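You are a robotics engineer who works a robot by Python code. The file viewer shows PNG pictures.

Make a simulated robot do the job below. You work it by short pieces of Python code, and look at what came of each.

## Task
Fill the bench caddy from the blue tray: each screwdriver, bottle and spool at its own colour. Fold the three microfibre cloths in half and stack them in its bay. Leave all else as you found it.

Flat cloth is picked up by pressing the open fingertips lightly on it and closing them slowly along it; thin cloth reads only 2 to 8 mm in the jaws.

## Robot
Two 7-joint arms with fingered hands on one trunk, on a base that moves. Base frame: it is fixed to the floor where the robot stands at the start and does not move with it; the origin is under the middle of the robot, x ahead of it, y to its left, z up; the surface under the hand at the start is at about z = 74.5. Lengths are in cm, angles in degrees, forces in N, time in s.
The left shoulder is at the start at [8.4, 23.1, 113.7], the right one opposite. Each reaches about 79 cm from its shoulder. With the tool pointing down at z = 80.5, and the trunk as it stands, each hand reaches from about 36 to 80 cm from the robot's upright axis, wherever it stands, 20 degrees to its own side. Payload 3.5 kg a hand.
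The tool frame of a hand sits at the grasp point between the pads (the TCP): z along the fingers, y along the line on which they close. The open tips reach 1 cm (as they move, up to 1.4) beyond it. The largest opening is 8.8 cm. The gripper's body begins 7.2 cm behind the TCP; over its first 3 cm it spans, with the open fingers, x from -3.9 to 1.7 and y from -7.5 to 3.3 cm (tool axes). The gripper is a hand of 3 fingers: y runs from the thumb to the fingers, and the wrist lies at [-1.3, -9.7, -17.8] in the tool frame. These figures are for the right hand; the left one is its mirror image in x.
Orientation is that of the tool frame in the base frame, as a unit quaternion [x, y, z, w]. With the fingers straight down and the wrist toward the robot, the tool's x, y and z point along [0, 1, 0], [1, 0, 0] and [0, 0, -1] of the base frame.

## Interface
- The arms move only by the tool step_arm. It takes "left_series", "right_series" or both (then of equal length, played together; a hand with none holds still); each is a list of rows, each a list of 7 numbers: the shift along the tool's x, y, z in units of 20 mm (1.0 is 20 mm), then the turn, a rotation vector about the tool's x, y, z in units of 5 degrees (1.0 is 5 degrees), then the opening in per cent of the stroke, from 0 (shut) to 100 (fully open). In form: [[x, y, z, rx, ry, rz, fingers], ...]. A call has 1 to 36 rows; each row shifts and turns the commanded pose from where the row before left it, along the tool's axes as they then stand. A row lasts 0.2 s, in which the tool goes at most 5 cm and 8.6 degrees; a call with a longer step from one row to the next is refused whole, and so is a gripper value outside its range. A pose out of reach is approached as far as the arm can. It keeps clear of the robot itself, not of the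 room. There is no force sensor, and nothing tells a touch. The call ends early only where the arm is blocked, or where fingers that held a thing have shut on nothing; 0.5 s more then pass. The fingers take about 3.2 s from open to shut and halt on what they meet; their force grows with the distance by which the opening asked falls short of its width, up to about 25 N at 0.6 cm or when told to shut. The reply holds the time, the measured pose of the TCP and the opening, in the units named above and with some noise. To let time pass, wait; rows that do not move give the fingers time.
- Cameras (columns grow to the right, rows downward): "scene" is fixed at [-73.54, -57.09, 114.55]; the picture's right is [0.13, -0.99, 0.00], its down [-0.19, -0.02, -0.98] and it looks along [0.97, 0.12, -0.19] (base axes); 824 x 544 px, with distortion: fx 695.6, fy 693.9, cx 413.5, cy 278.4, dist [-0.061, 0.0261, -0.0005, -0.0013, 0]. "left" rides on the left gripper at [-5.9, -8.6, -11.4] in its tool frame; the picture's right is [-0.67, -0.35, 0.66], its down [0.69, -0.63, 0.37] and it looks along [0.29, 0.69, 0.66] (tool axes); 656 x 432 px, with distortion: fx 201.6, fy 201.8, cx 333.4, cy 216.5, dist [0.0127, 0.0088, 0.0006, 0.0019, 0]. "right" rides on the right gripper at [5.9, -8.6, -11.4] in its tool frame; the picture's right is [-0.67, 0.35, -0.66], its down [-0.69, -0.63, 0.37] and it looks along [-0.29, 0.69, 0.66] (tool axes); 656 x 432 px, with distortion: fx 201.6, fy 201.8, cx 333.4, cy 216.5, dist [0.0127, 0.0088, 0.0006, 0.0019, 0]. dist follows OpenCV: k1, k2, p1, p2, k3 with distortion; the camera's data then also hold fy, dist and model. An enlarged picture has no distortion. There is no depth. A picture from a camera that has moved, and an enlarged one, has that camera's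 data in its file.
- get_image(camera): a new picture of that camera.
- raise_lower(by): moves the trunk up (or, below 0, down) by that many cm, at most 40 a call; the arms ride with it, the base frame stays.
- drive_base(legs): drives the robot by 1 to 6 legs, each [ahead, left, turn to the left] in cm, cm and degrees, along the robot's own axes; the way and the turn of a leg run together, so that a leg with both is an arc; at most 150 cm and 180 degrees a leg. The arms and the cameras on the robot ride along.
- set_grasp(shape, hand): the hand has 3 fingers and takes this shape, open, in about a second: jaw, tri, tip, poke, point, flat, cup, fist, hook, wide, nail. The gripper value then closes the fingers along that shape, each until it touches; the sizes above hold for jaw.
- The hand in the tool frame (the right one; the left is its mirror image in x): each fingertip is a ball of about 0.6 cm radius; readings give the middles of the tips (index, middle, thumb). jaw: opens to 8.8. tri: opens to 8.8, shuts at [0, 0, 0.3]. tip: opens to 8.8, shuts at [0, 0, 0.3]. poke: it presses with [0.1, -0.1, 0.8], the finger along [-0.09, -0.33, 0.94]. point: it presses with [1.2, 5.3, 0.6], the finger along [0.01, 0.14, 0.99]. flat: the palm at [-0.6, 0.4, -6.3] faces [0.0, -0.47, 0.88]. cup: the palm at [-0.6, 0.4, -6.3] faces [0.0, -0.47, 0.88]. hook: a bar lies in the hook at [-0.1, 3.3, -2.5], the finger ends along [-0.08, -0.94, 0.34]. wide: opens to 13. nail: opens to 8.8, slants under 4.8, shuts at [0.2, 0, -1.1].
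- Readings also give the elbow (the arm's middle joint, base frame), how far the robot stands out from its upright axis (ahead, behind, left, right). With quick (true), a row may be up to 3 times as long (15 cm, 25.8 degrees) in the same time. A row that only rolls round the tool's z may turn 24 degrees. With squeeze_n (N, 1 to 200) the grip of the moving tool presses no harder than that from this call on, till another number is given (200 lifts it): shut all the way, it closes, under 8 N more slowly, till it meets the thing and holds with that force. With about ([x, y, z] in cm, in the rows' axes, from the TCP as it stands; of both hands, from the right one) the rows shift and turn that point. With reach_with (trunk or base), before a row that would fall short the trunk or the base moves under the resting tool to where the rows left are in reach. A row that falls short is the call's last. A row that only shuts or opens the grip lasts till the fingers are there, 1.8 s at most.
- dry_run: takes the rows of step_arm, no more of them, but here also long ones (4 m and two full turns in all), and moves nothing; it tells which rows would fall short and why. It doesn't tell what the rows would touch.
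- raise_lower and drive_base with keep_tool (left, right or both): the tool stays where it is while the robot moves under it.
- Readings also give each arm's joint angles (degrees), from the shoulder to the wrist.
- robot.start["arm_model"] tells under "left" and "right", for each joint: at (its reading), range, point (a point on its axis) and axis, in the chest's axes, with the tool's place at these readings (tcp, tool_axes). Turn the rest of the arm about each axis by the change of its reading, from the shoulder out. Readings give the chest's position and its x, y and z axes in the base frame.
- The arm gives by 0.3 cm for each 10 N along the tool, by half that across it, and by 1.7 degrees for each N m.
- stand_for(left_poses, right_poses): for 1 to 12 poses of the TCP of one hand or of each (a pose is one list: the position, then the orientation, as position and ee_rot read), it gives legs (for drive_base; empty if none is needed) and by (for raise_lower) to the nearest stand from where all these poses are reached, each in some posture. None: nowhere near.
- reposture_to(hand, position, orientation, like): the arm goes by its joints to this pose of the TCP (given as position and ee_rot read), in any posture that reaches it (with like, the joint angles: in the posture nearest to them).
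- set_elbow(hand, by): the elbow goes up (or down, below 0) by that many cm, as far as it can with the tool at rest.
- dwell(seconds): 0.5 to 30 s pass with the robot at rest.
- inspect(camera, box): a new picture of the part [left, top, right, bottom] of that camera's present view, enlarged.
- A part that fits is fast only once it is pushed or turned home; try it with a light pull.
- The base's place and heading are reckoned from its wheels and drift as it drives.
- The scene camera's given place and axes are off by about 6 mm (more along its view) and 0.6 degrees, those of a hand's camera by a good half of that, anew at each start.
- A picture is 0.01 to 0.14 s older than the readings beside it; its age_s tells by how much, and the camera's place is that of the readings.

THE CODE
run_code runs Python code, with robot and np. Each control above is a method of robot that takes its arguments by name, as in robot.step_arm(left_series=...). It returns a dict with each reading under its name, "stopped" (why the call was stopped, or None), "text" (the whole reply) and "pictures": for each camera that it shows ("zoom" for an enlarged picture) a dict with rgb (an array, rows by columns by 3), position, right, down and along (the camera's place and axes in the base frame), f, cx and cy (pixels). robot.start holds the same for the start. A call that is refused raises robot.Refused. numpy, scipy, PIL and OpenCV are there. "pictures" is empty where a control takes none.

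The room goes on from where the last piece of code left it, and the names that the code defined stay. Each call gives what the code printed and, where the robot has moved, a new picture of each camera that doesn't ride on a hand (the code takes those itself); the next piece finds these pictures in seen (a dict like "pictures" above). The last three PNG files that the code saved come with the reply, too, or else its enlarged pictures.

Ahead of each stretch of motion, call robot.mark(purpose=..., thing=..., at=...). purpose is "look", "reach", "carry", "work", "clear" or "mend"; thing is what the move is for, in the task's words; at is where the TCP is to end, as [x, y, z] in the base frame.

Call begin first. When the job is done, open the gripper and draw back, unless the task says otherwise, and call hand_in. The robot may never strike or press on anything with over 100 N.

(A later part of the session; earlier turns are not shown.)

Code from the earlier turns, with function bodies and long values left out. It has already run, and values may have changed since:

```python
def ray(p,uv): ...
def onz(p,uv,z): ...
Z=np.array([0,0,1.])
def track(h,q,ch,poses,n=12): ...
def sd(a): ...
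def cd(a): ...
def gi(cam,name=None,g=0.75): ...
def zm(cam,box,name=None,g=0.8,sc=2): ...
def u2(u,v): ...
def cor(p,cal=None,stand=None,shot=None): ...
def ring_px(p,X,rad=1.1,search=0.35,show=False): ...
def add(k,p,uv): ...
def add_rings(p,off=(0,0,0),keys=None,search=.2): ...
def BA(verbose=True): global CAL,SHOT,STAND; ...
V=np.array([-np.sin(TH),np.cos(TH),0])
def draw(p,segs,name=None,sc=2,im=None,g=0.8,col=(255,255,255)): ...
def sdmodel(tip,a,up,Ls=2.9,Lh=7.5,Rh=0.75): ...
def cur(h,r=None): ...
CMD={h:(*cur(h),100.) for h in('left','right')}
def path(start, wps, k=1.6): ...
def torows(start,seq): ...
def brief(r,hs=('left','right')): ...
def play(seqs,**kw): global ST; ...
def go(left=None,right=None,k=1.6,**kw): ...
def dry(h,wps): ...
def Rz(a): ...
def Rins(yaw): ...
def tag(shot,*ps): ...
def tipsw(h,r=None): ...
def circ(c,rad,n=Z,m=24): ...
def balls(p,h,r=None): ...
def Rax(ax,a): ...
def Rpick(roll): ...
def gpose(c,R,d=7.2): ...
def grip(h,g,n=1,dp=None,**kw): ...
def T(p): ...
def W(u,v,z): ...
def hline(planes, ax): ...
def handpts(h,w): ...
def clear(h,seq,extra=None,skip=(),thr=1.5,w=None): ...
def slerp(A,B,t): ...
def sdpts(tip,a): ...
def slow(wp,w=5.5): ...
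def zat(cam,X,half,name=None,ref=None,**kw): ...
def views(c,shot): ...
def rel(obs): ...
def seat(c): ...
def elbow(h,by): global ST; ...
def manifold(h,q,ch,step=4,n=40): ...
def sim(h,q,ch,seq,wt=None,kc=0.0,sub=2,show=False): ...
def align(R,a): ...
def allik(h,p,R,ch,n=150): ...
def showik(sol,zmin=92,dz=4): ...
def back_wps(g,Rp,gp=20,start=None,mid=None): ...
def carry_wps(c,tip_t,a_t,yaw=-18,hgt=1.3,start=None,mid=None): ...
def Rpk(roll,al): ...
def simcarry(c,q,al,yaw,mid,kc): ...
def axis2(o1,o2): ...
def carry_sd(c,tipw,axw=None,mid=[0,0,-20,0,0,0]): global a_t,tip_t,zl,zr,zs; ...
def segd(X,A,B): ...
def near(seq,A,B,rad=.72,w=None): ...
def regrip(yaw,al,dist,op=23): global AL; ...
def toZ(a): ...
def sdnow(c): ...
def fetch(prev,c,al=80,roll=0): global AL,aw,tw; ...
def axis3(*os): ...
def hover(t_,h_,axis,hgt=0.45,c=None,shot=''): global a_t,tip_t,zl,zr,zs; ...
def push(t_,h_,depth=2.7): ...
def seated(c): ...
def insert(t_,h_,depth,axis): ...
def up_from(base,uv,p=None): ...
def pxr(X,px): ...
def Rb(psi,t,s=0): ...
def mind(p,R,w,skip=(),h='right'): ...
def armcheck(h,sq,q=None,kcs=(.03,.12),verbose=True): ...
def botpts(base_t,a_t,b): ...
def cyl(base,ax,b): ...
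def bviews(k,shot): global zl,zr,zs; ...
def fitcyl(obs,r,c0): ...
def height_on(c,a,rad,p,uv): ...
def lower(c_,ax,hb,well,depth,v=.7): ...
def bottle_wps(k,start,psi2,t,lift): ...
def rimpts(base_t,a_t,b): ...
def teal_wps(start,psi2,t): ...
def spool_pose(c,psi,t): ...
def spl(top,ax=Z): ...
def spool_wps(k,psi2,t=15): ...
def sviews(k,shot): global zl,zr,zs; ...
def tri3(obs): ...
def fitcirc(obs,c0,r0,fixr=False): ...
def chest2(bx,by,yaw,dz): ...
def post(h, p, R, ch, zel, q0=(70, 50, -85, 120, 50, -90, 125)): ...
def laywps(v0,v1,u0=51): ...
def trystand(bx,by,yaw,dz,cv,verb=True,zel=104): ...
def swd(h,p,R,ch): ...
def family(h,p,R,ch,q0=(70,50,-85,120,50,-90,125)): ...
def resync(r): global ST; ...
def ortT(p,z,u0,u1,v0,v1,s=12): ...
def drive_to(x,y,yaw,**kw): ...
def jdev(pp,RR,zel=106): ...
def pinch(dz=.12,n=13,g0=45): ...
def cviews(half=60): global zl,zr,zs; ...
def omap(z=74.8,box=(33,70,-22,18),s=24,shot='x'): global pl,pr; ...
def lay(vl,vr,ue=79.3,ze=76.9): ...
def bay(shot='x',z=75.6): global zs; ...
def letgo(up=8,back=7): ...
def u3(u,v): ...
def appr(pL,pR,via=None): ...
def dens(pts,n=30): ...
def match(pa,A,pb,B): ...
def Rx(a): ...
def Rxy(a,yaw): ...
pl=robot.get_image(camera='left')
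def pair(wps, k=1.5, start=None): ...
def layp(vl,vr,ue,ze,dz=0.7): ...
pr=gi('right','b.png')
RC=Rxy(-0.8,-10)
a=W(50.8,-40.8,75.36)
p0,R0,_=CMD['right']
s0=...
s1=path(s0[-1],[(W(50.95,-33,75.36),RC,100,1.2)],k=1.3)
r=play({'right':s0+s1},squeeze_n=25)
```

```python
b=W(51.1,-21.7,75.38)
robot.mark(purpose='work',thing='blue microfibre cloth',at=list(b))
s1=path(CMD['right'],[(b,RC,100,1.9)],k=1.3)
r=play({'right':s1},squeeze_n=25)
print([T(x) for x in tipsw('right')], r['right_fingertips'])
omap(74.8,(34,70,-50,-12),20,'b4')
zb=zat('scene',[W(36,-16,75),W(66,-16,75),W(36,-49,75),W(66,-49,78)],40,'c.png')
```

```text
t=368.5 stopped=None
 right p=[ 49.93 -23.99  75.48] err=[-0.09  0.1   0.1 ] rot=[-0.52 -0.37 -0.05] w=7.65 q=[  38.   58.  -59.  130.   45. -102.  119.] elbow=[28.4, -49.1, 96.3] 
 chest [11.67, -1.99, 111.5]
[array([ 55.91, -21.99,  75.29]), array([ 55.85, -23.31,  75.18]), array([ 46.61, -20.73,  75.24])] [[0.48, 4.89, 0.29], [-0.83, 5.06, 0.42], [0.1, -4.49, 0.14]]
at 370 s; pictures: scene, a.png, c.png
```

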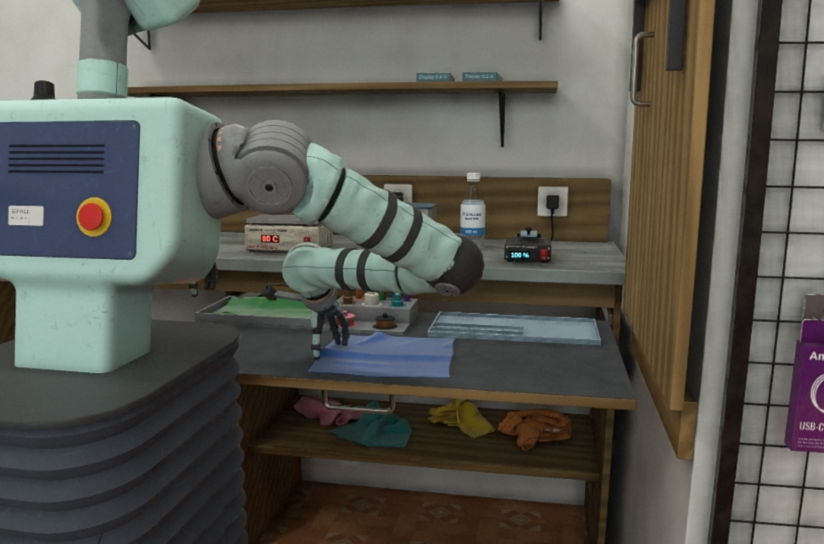

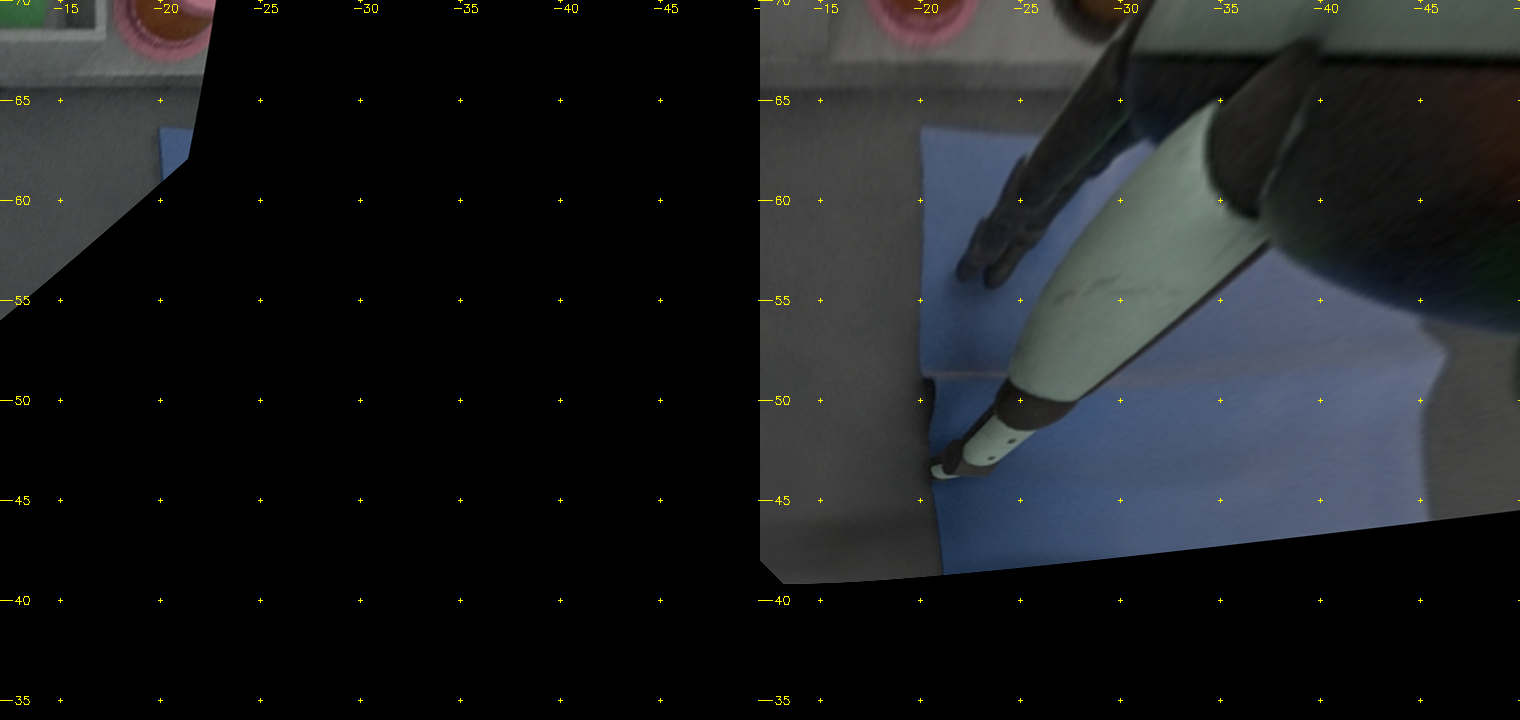

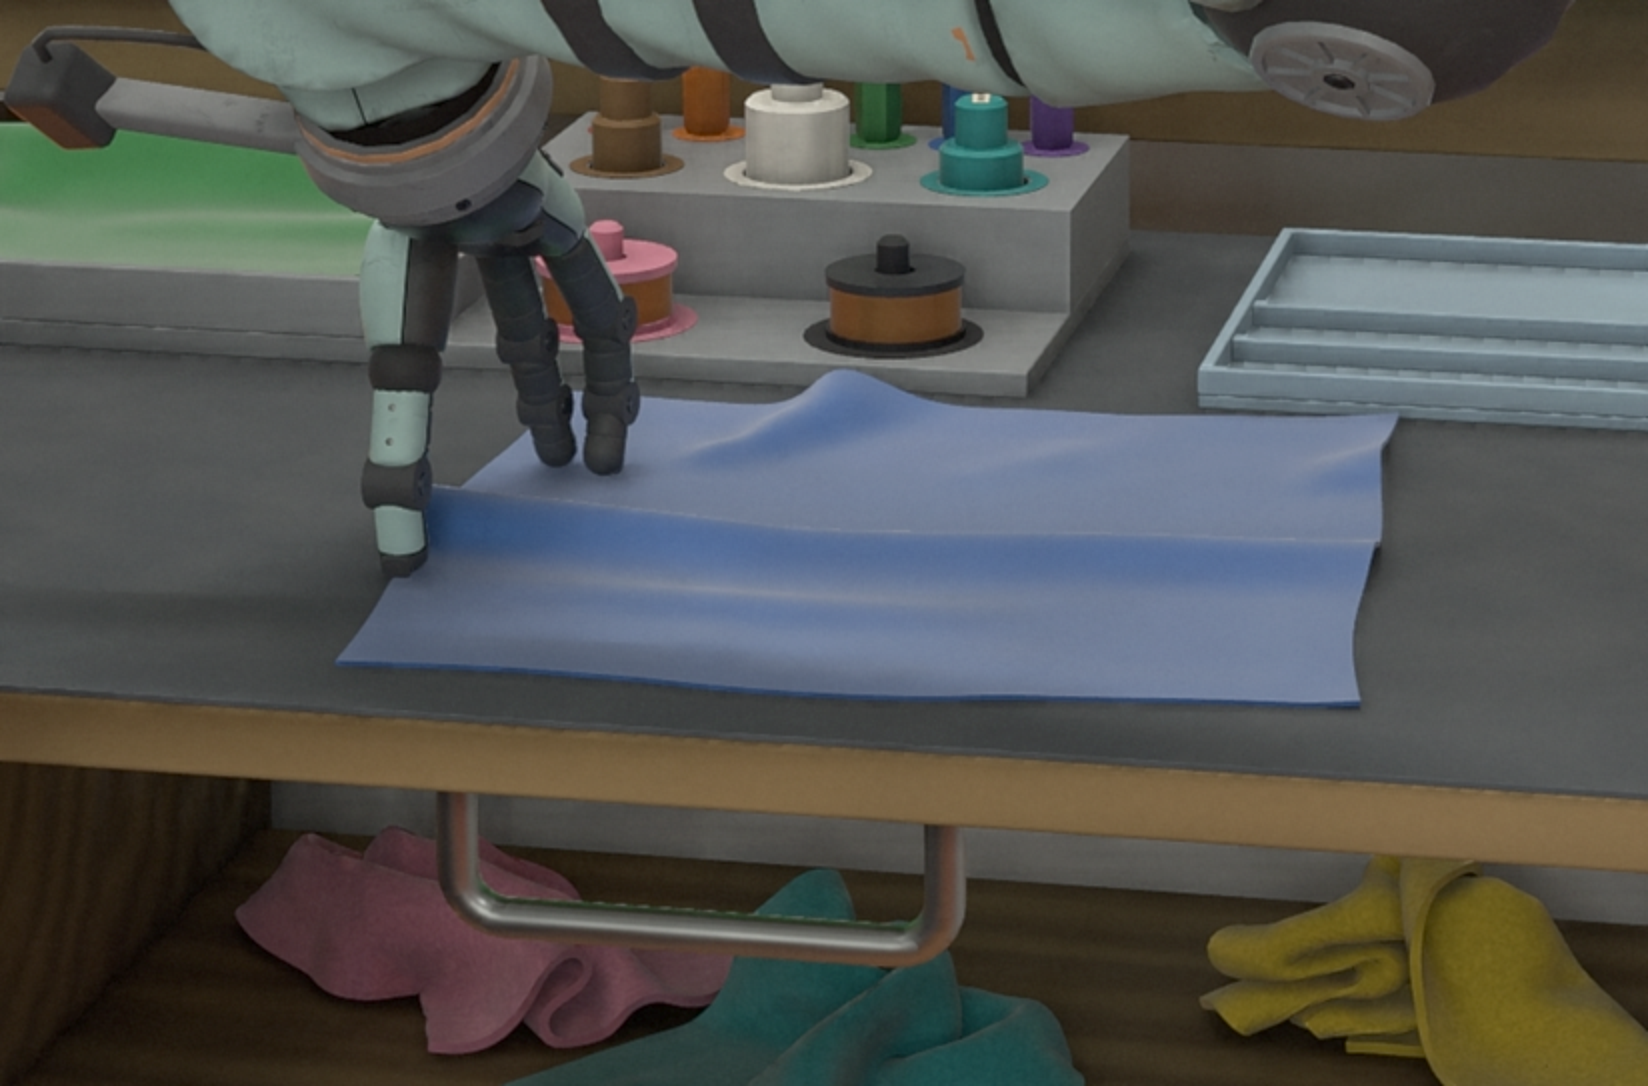

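```python
RP=Rxy(-1.2,0)
hL=W(51.2,-22.2,80.0);hR=W(51.9,-43.0,80.0)
p0,R0,_=CMD['right']
sr=[(p0+Z*.45,R0,100)]
sr+=path(sr[-1],[(p0+Z*3.2-V*.3,R0,96,1.2),(hR+Z*1.2+V*4,Rxy(-1.2,-2),66,2.6),(hR,RP,62,1.6)],k=1.4)
sl=path(CMD['left'],[(hL+Z*1.6+V*4.5,RP,62,2.15),(hL,RP,62,1.4)],k=1.6)
n=max(len(sl),len(sr));print(len(sl),len(sr));sl+=[sl[-1]]*(n-len(sl));sr+=[sr[-1]]*(n-len(sr))
print(min(np.linalg.norm(a[0]-b[0]) for a,b in zip(sl,sr)))
t=robot.dry_run(left_series=torows(CMD['left'],sl),right_series=torows(CMD['right'],sr))['text'];print(t[:300])
if 'fall short' not in t:
    robot.mark(purpose='reach',thing='blue microfibre cloth',at=list((hL+hR)/2))
    r=play({'left':sl,'right':sr},squeeze_n=25)
    omap(74.8,(34,70,-50,-15),24,'b5')
    zb=zat('scene',[W(36,-16,75),W(66,-16,75),W(36,-49,75),W(66,-49,78)],40,'c.png')
```

```text
18 15
20.811775512915755
every row is in reach
left fingertips at the last pose, as now bent (base frame): [[53.3, -25.3, 79.6], [53.3, -23.8, 79.7], [46.8, -24.4, 79.7]]
right fingertips at the last pose, as now bent (base frame): [[54.7, -45.0, 79.9], [54.7, -46.4, 79.7], [45.2, -45.0, 79.8]]
t=376.1 stopped=None
 left p=[ 50.02 -24.69  79.9 ] err=[-0.07 -0.1  -0.1 ] rot=[ 0.36  0.38 -0.21] w=5.36 q=[  93.   -8.  -87.   72.   74. -103.  138.] elbow=[43.0, 4.9, 104.8]
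 right p=[ 49.77 -45.28  79.99] err=[-0.04  0.12 -0.01] rot=[-0.05 -0.01 -0.05] w=5.51 q=[ 26. 101. -50. 121.  43. -35.  81.] elbow=[18.6, -55.8, 115.0] 
 chest [11.7, -2.18, 111.45]
at 376 s; pictures: scene, a.png, c.png
```

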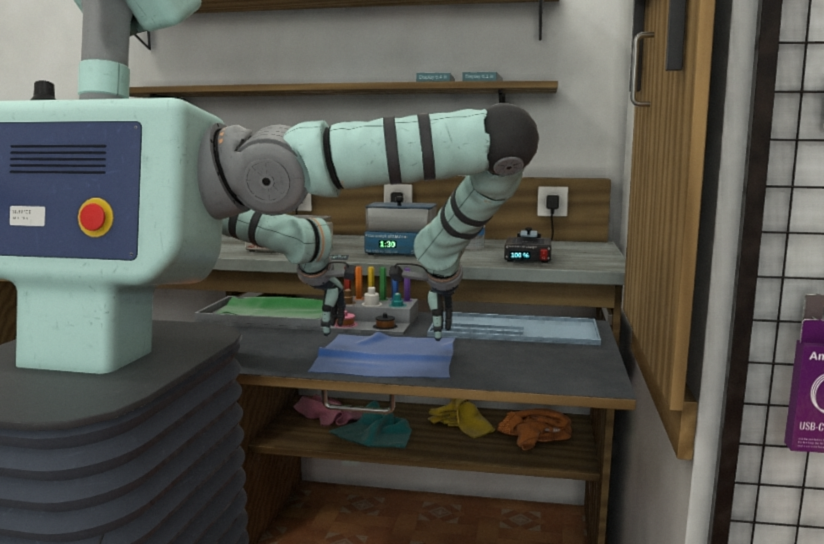

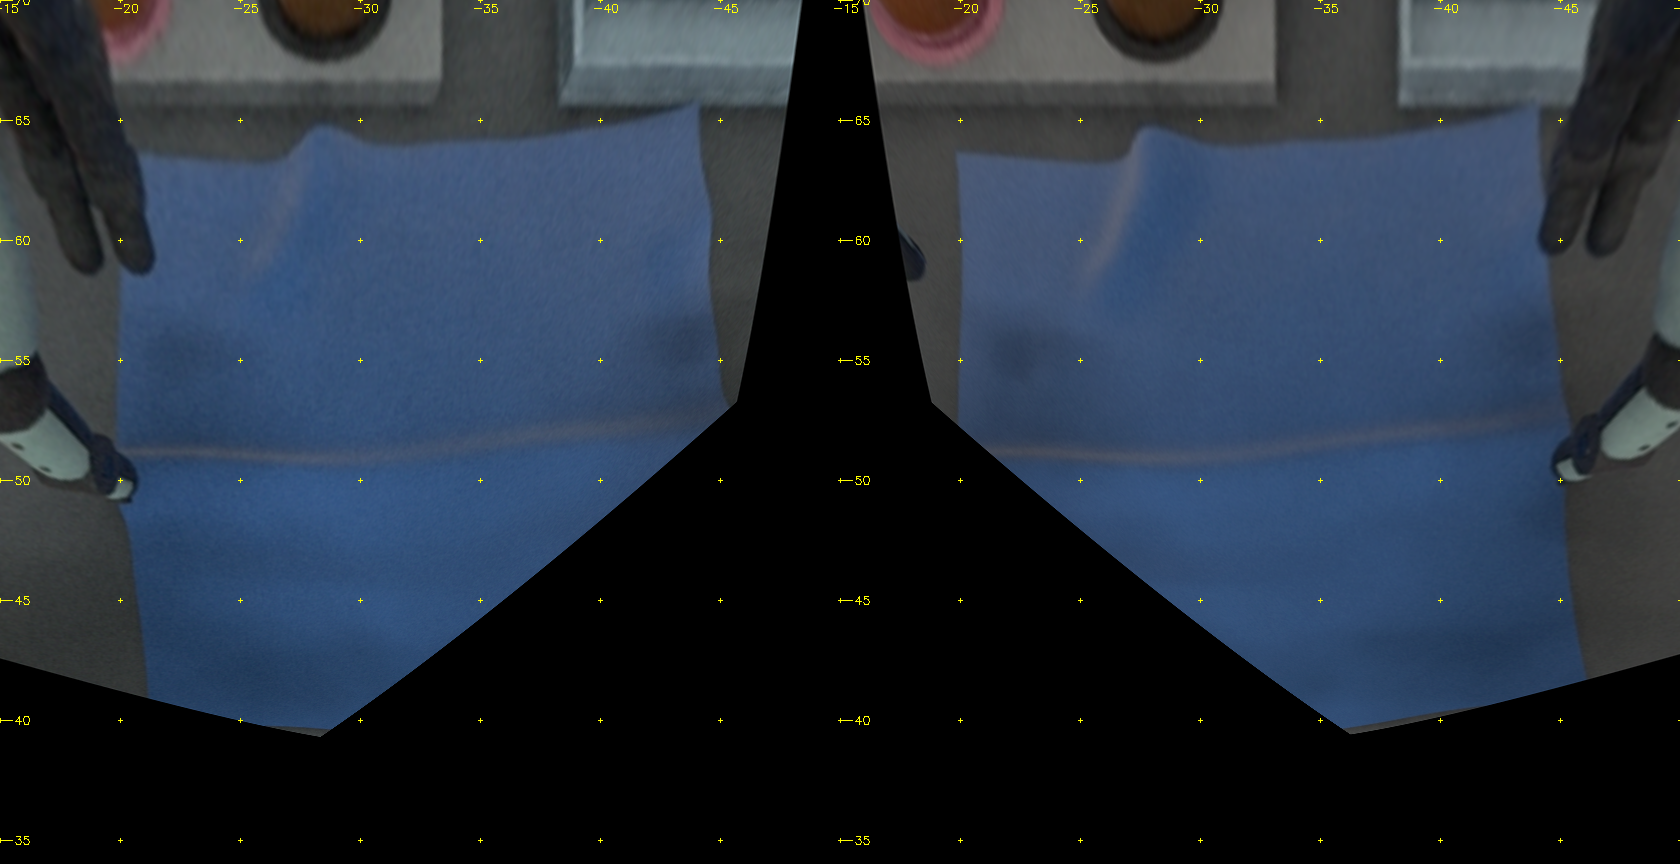

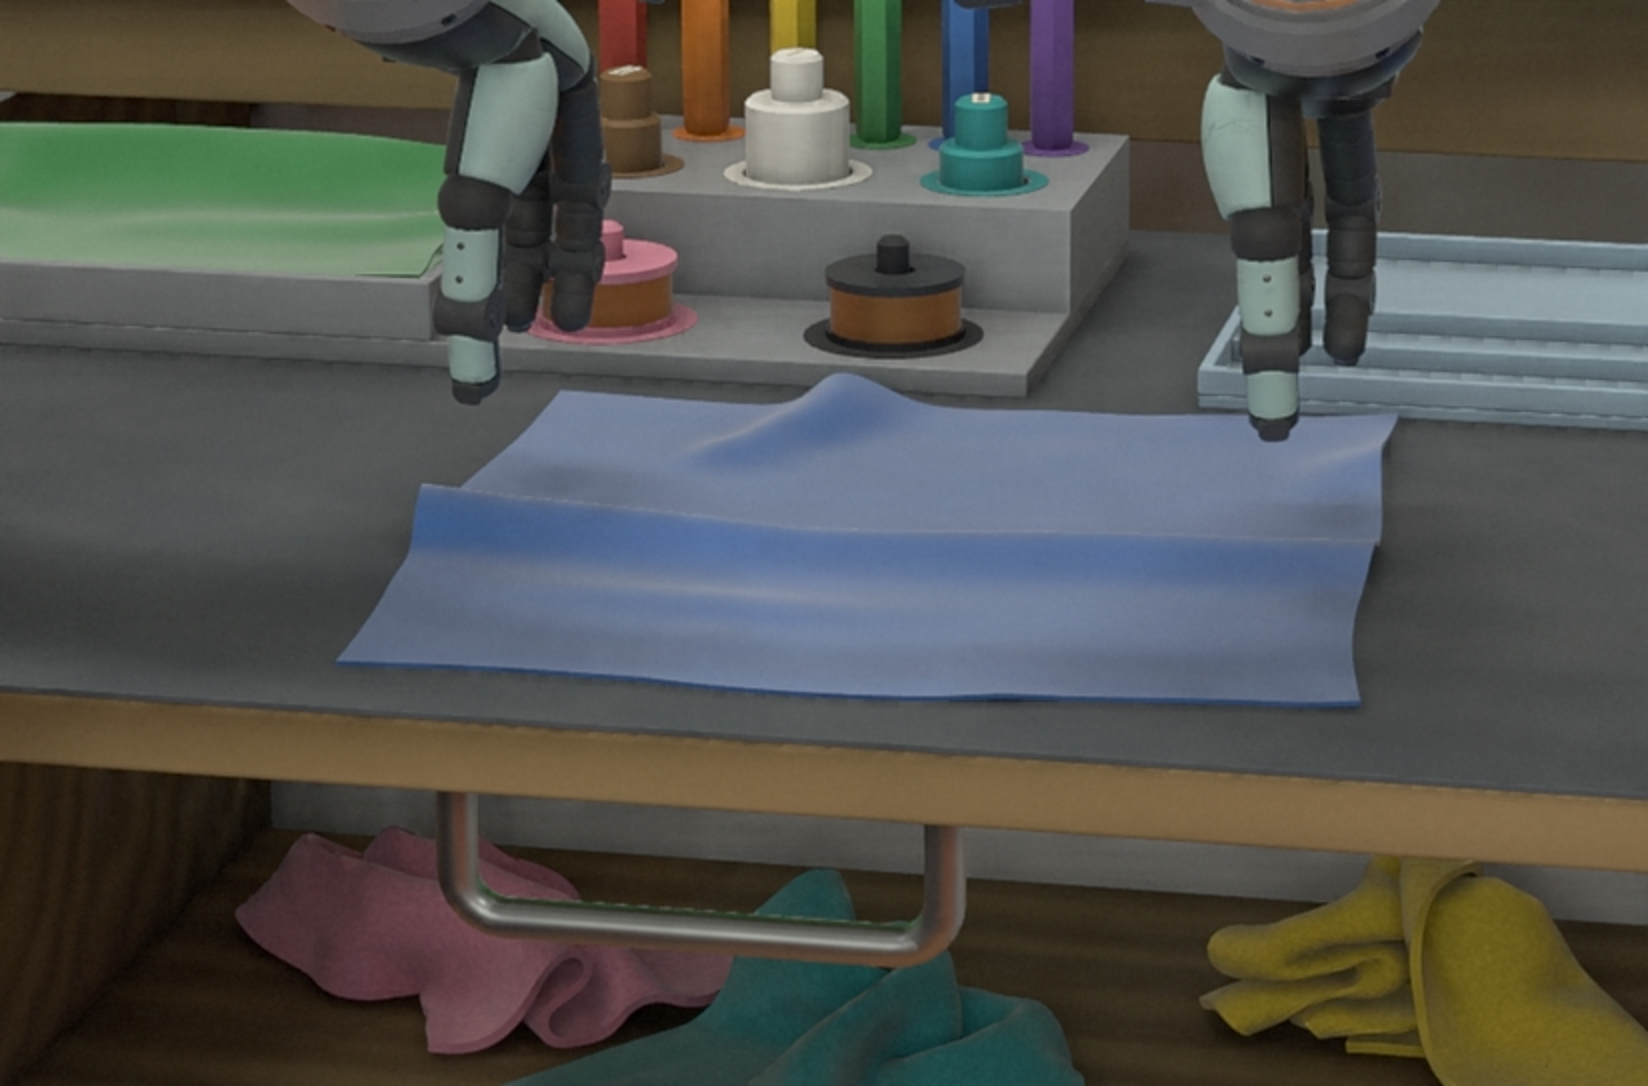

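```python
q=cor(zb)
for n,uv,z in [('nearL',(338,660),74.8),('nearR',(1358,702),74.8),('farL',(560,392),74.8),('farR',(1397,414),74.8)]:
    print(n,T(onz(q,u2(*uv),z)))
def onv(q,uv,v):
    o,dd=ray(q,uv);o_=T(o);d_=T(o+dd)-o_;return o_+d_*(v-o_[1])/d_[1]
def onu(q,uv,u):
    o,dd=ray(q,uv);o_=T(o);d_=T(o+dd)-o_;return o_+d_*(u-o_[0])/d_[0]
print('crestL',onu(q,u2(422,486),50.4),'crestR',onu(q,u2(1376,541),52.0))
print(T(cor(pl)['position']),T(cor(pr)['position']))
```

```text
nearL [ 39.19 -21.36  74.8 ]
nearR [ 40.97 -46.05  74.8 ]
farL [ 63.23 -19.82  74.8 ]
farR [ 65.73 -43.89  74.8 ]
crestL [ 50.4  -19.86  75.77] crestR [ 52.   -45.05  75.32]
[ 42.46 -28.26  91.11] [ 42.68 -36.6   91.59]
at 376 s; pictures: none, as the robot has not moved
```

```python
RL_=Rxy(-1.5,3);RR_=Rxy(-1.1,4)
cL=W(51.25,-22.15,75.5);cR=W(52.65,-42.95,75.41)
robot.mark(purpose='reach',thing='blue microfibre cloth',at=list((cL+cR)/2))
sq={}
for h,c,R in(('left',cL,RL_),('right',cR,RR_)):
    sq[h]=path(CMD[h],[(c+Z*1.6,R,70,1.3),(c+Z*.45,R,70,.8)],k=1.0)+[(c+Z*.15,R,70),(c,R,70)]
r=play(sq,squeeze_n=12)
for h in sq: print(h,[T(x) for x in tipsw(h)], r[h+'_fingertips'])
zb=zat('scene',[W(42,-17,75),W(60,-17,75),W(42,-48,75),W(60,-48,78)],40,'c.png')
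```

```text
t=378.1 stopped=None
 left p=[ 50.11 -24.58  75.58] err=[-0.04 -0.03  0.08] rot=[ 0.08 -0.04 -0.45] w=6.09 q=[ 88. -12. -91.  64.  69. -99. 138.] elbow=[41.4, 4.1, 102.3]
 right p=[ 50.5  -45.26  75.63] err=[-0.06  0.13  0.22] rot=[-0.01  0.13  0.  ] w=6.17 q=[ 27.  94. -54. 114.  39. -30.  75.] elbow=[19.7, -56.0, 111.2] 
 chest [11.62, -2.12, 111.5]
left [array([ 54.82, -22.66,  75.32]), array([ 54.72, -20.97,  75.46]), array([ 47.52, -22.34,  75.27])] [[-0.63, 3.57, 0.36], [1.06, 3.55, 0.22], [0.01, -3.71, 0.21]]
right [array([ 56.16, -42.08,  75.38]), array([ 56.26, -43.5 ,  75.42]), array([ 48.91, -43.19,  75.2 ])] [[0.49, 3.62, 0.31], [-0.93, 3.62, 0.27], [-0.11, -3.7, 0.37]]
at 378 s; pictures: scene, c.png
```

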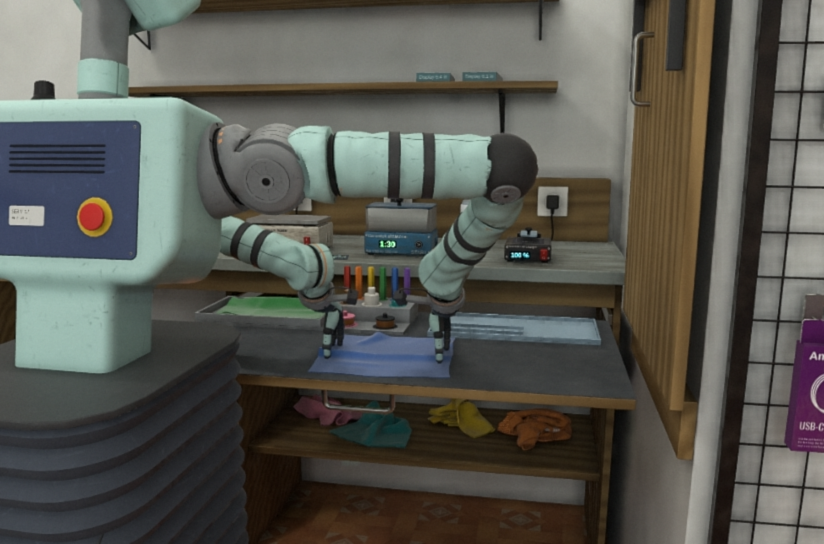

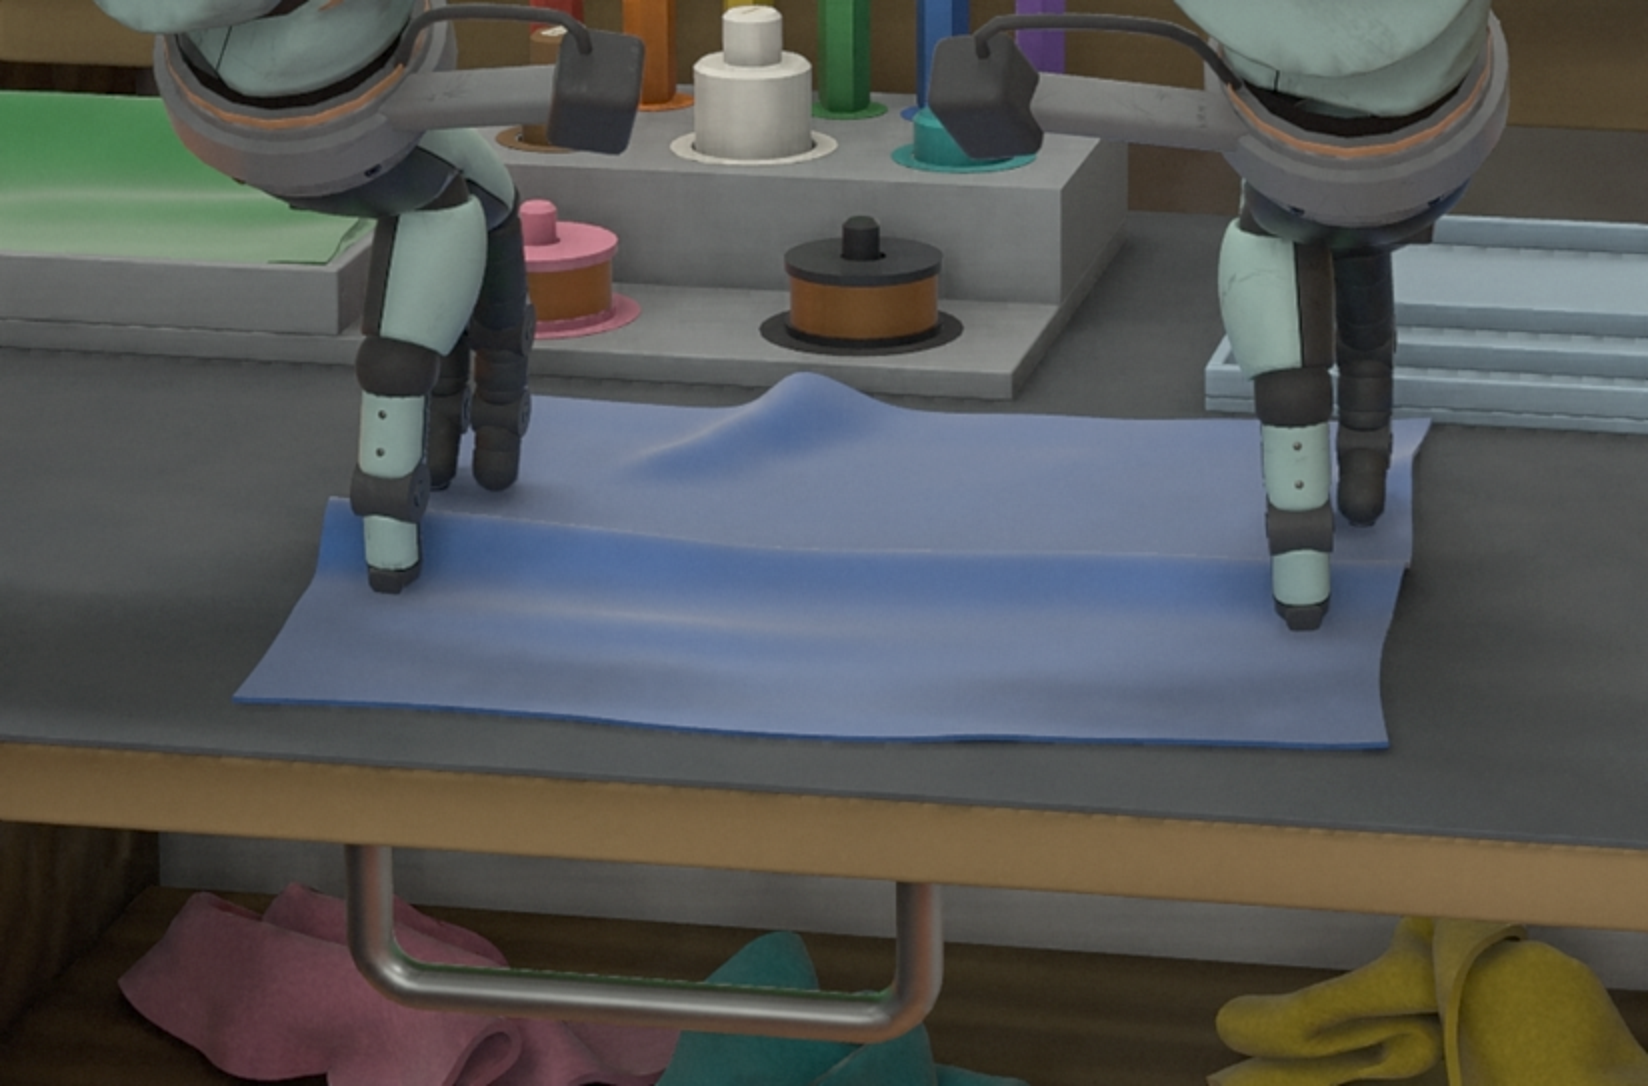

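```python
robot.mark(purpose='work',thing='blue microfibre cloth',at=list((cL+cR)/2))
gs=(65,60,55,50,45,40,35,30)
r=play({'left':[(cL,RL_,g) for g in gs],'right':[(cR+Z*.02,RR_,g) for g in gs]},squeeze_n=12)
for h in('left','right'): print(h,[T(x) for x in tipsw(h)], r[h+'_fingertips'])
zb=zat('scene',[W(42,-17,75),W(60,-17,75),W(42,-48,75),W(60,-48,78)],40,'c.png')
omap(74.8,(34,70,-50,-15),24,'b6')
```

```text
STOPPED time: 379.6
left_position: [50.29, -24.62, 75.63]
left_ee_rot: [0.708, 0.706, 0.011, 0.009]
left_width: 5.85
left_shape: jaw
left_fingertips: [[-0.53, 3.19, 0.42], [0.94, 3.16, 0.26], [0.01, -4.12, 0.16]]
left_joint angles: [88.6, -11.6, -90.8, 64.6, 69.0, -99.2, 138.1]
left_elbow: [41.5, 4.1, 102.3]
right_position: [50.58, -45.28, 75.64]
right_ee_rot: [0.699, 0.715, 0.007, 0.007]
right_width: 5.71
right_shape: jaw
right_fingertips: [[0.54, 3.23, 0.3], [-0.89, 3.3, 0.31], [0.06, -3.85, 0.2]]
right_joint angles: [27.0, 93.6, -54.1, 114.1, 38.5, -30.6, 74.7]
right_elbow: [19.7, -56.0, 111.2]
left joints allow a turn about the tool's z of: [70.0, 0.0]
right joints allow a turn about the tool's z of: [80.0, -10.0]
trunk travel left (down, up): [-19.4, 26.1]
robot x, y, heading: [9.01, -1.89, -2.5]
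stands out: [49.0, 26.0, 32.0, 61.0]
chest position: [11.66, -2.21, 111.47]
chest axes: [[0.9823, -0.0439, -0.1821], [0.0451, 0.999, 0.0027], [0.1818, -0.0109, 0.9833]]
stopped in row 2 (left hand): the held thing left the tool; the commanded pose is now the measured one
t=379.6 stopped=stopped in row 2 (left hand): the held thing left the tool; the commanded pose is now the measured one
 left p=[ 50.29 -24.62  75.63] err=[0. 0. 0.] rot=[0. 0. 0.] w=5.85 q=[ 89. -12. -91.  65.  69. -99. 138.] elbow=[41.5, 4.1, 102.3]
 right p=[ 50.58 -45.28  75.64] err=[0. 0. 0.] rot=[0. 0. 0.] w=5.71 q=[ 27.  94. -54. 114.  38. -31.  75.] elbow=[19.7, -56.0, 111.2] 
 chest [11.66, -2.21, 111.47]
left [array([ 54.62, -22.6 ,  75.3 ]), array([ 54.52, -21.14,  75.46]), array([ 47.29, -22.39,  75.35])] [[-0.53, 3.19, 0.42], [0.94, 3.16, 0.26], [0.01, -4.12, 0.16]]
right [array([ 55.85, -42.08,  75.4 ]), array([ 56.02, -43.5 ,  75.4 ]), array([ 48.82, -43.05,  75.36])] [[0.54, 3.23, 0.3], [-0.89, 3.3, 0.31], [0.06, -3.85, 0.2]]
at 380 s; pictures: scene, c.png, a.png
```

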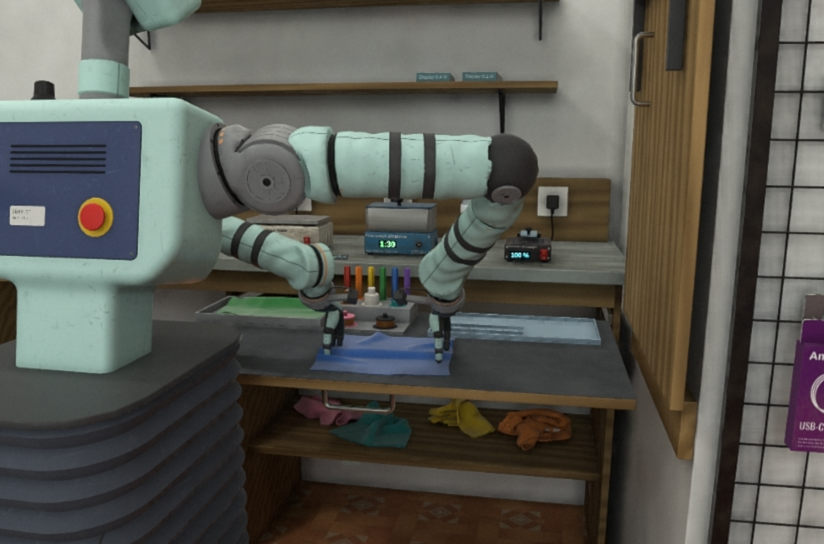

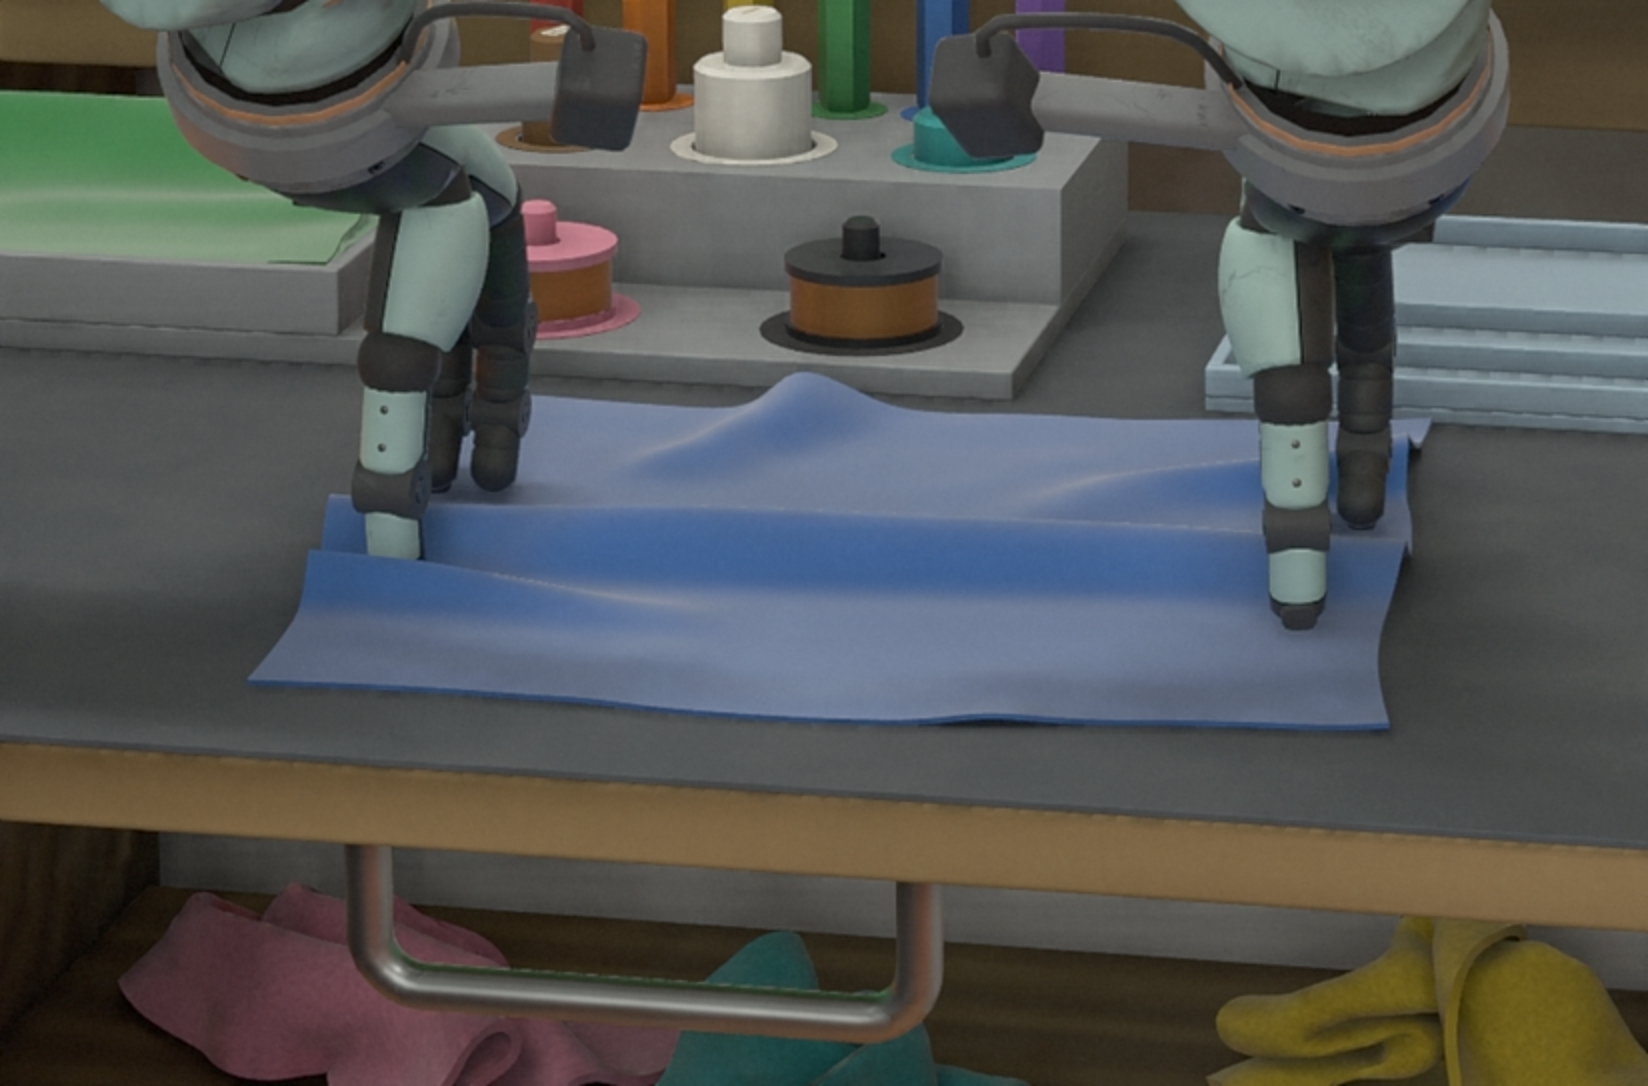

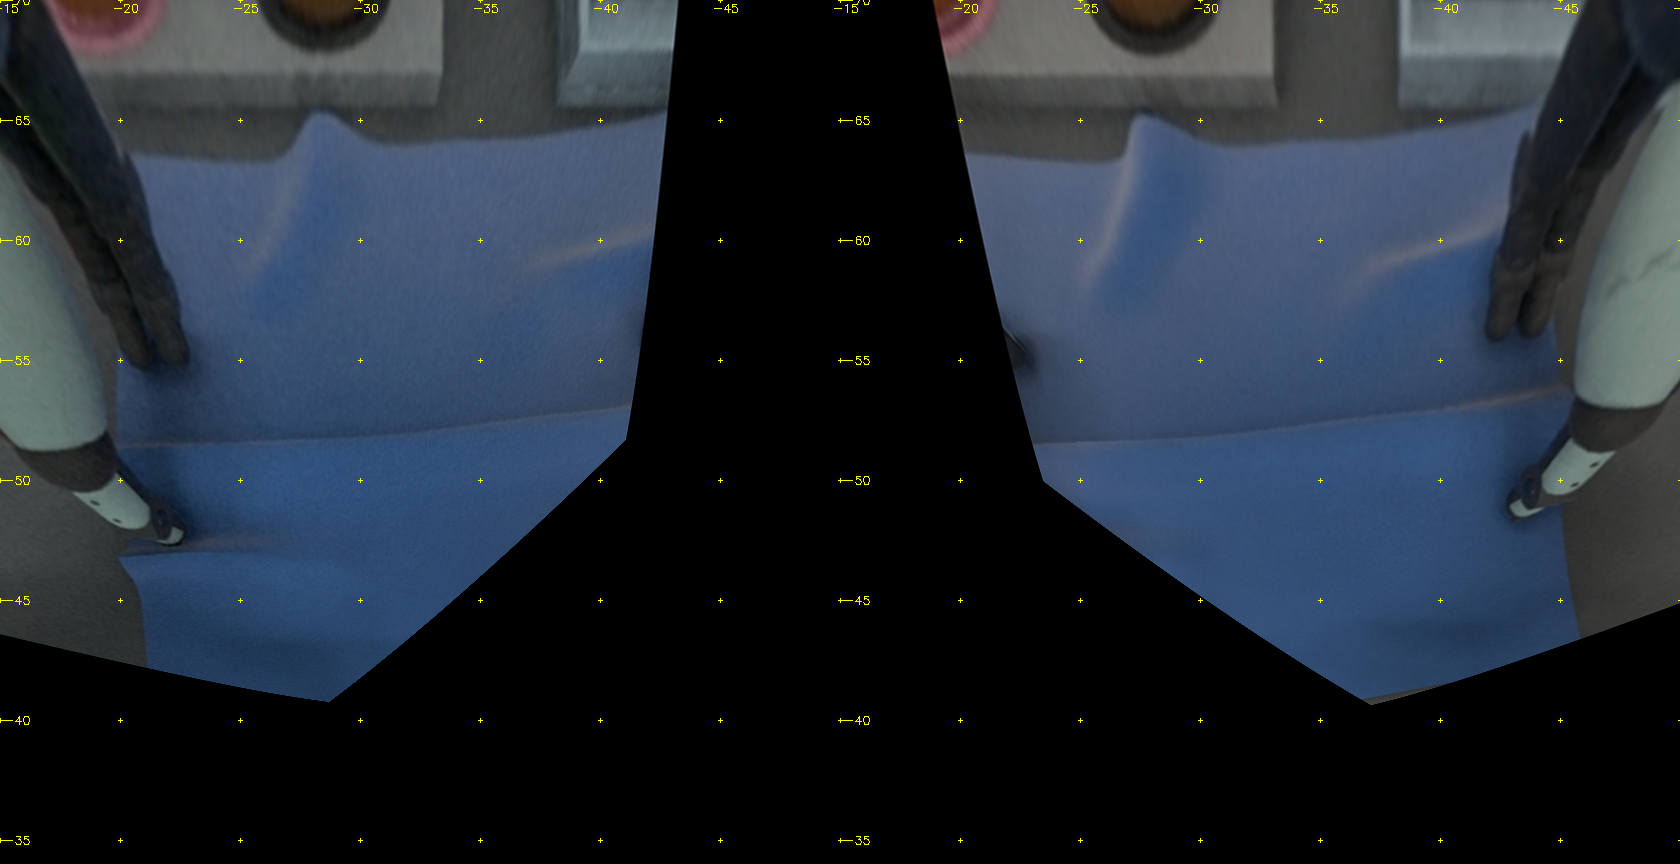

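```python
RL_=Rxy(-1.0,3);RR_=Rxy(-1.0,4)
cL=W(51.3,-22.15,75.34);cR=W(52.95,-42.92,75.35)
gs=(60,55,50,45,40,35,30)
r=play({'left':[(cL+Z*.12,RL_,66),(cL,RL_,66)]+[(cL,RL_,g) for g in gs],'right':[(cR+Z*.12,RR_,65),(cR,RR_,65)]+[(cR,RR_,g) for g in gs]},squeeze_n=18)
for h in('left','right'): print(h,[T(x) for x in tipsw(h)], r[h+'_fingertips'])
zb=zat('scene',[W(42,-17,75),W(60,-17,75),W(42,-48,75),W(60,-48,78)],40,'c.png')
omap(74.8,(34,70,-50,-15),24,'b7')
```

```text
t=385.5 stopped=None
 left p=[ 50.27 -24.5   75.42] err=[0.07 0.05 0.08] rot=[ 0.24 -0.21  0.11] w=1.82 q=[ 88. -12. -91.  64.  69. -99. 138.] elbow=[41.4, 4.1, 102.2]
 right p=[ 51.   -45.33  75.47] err=[0.14 0.04 0.12] rot=[ 0.07 -0.21  0.  ] w=1.79 q=[ 28.  93. -55. 113.  39. -30.  74.] elbow=[19.9, -55.9, 110.9] 
 chest [11.72, -2.14, 111.48]
left [array([ 52.37, -22.54,  75.19]), array([ 52.7 , -21.17,  75.23]), array([ 50.74, -22.18,  75.52])] [[-0.5, 0.97, 0.25], [0.85, 1.37, 0.22], [-0.05, -0.63, -0.11]]
right [array([ 54.15, -42.28,  75.43]), array([ 54.41, -43.68,  75.23]), array([ 52.73, -42.81,  75.59])] [[0.51, 1.1, 0.06], [-0.9, 1.26, 0.27], [0.09, -0.35, -0.13]]
at 387 s; pictures: scene, c.png, a.png
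```

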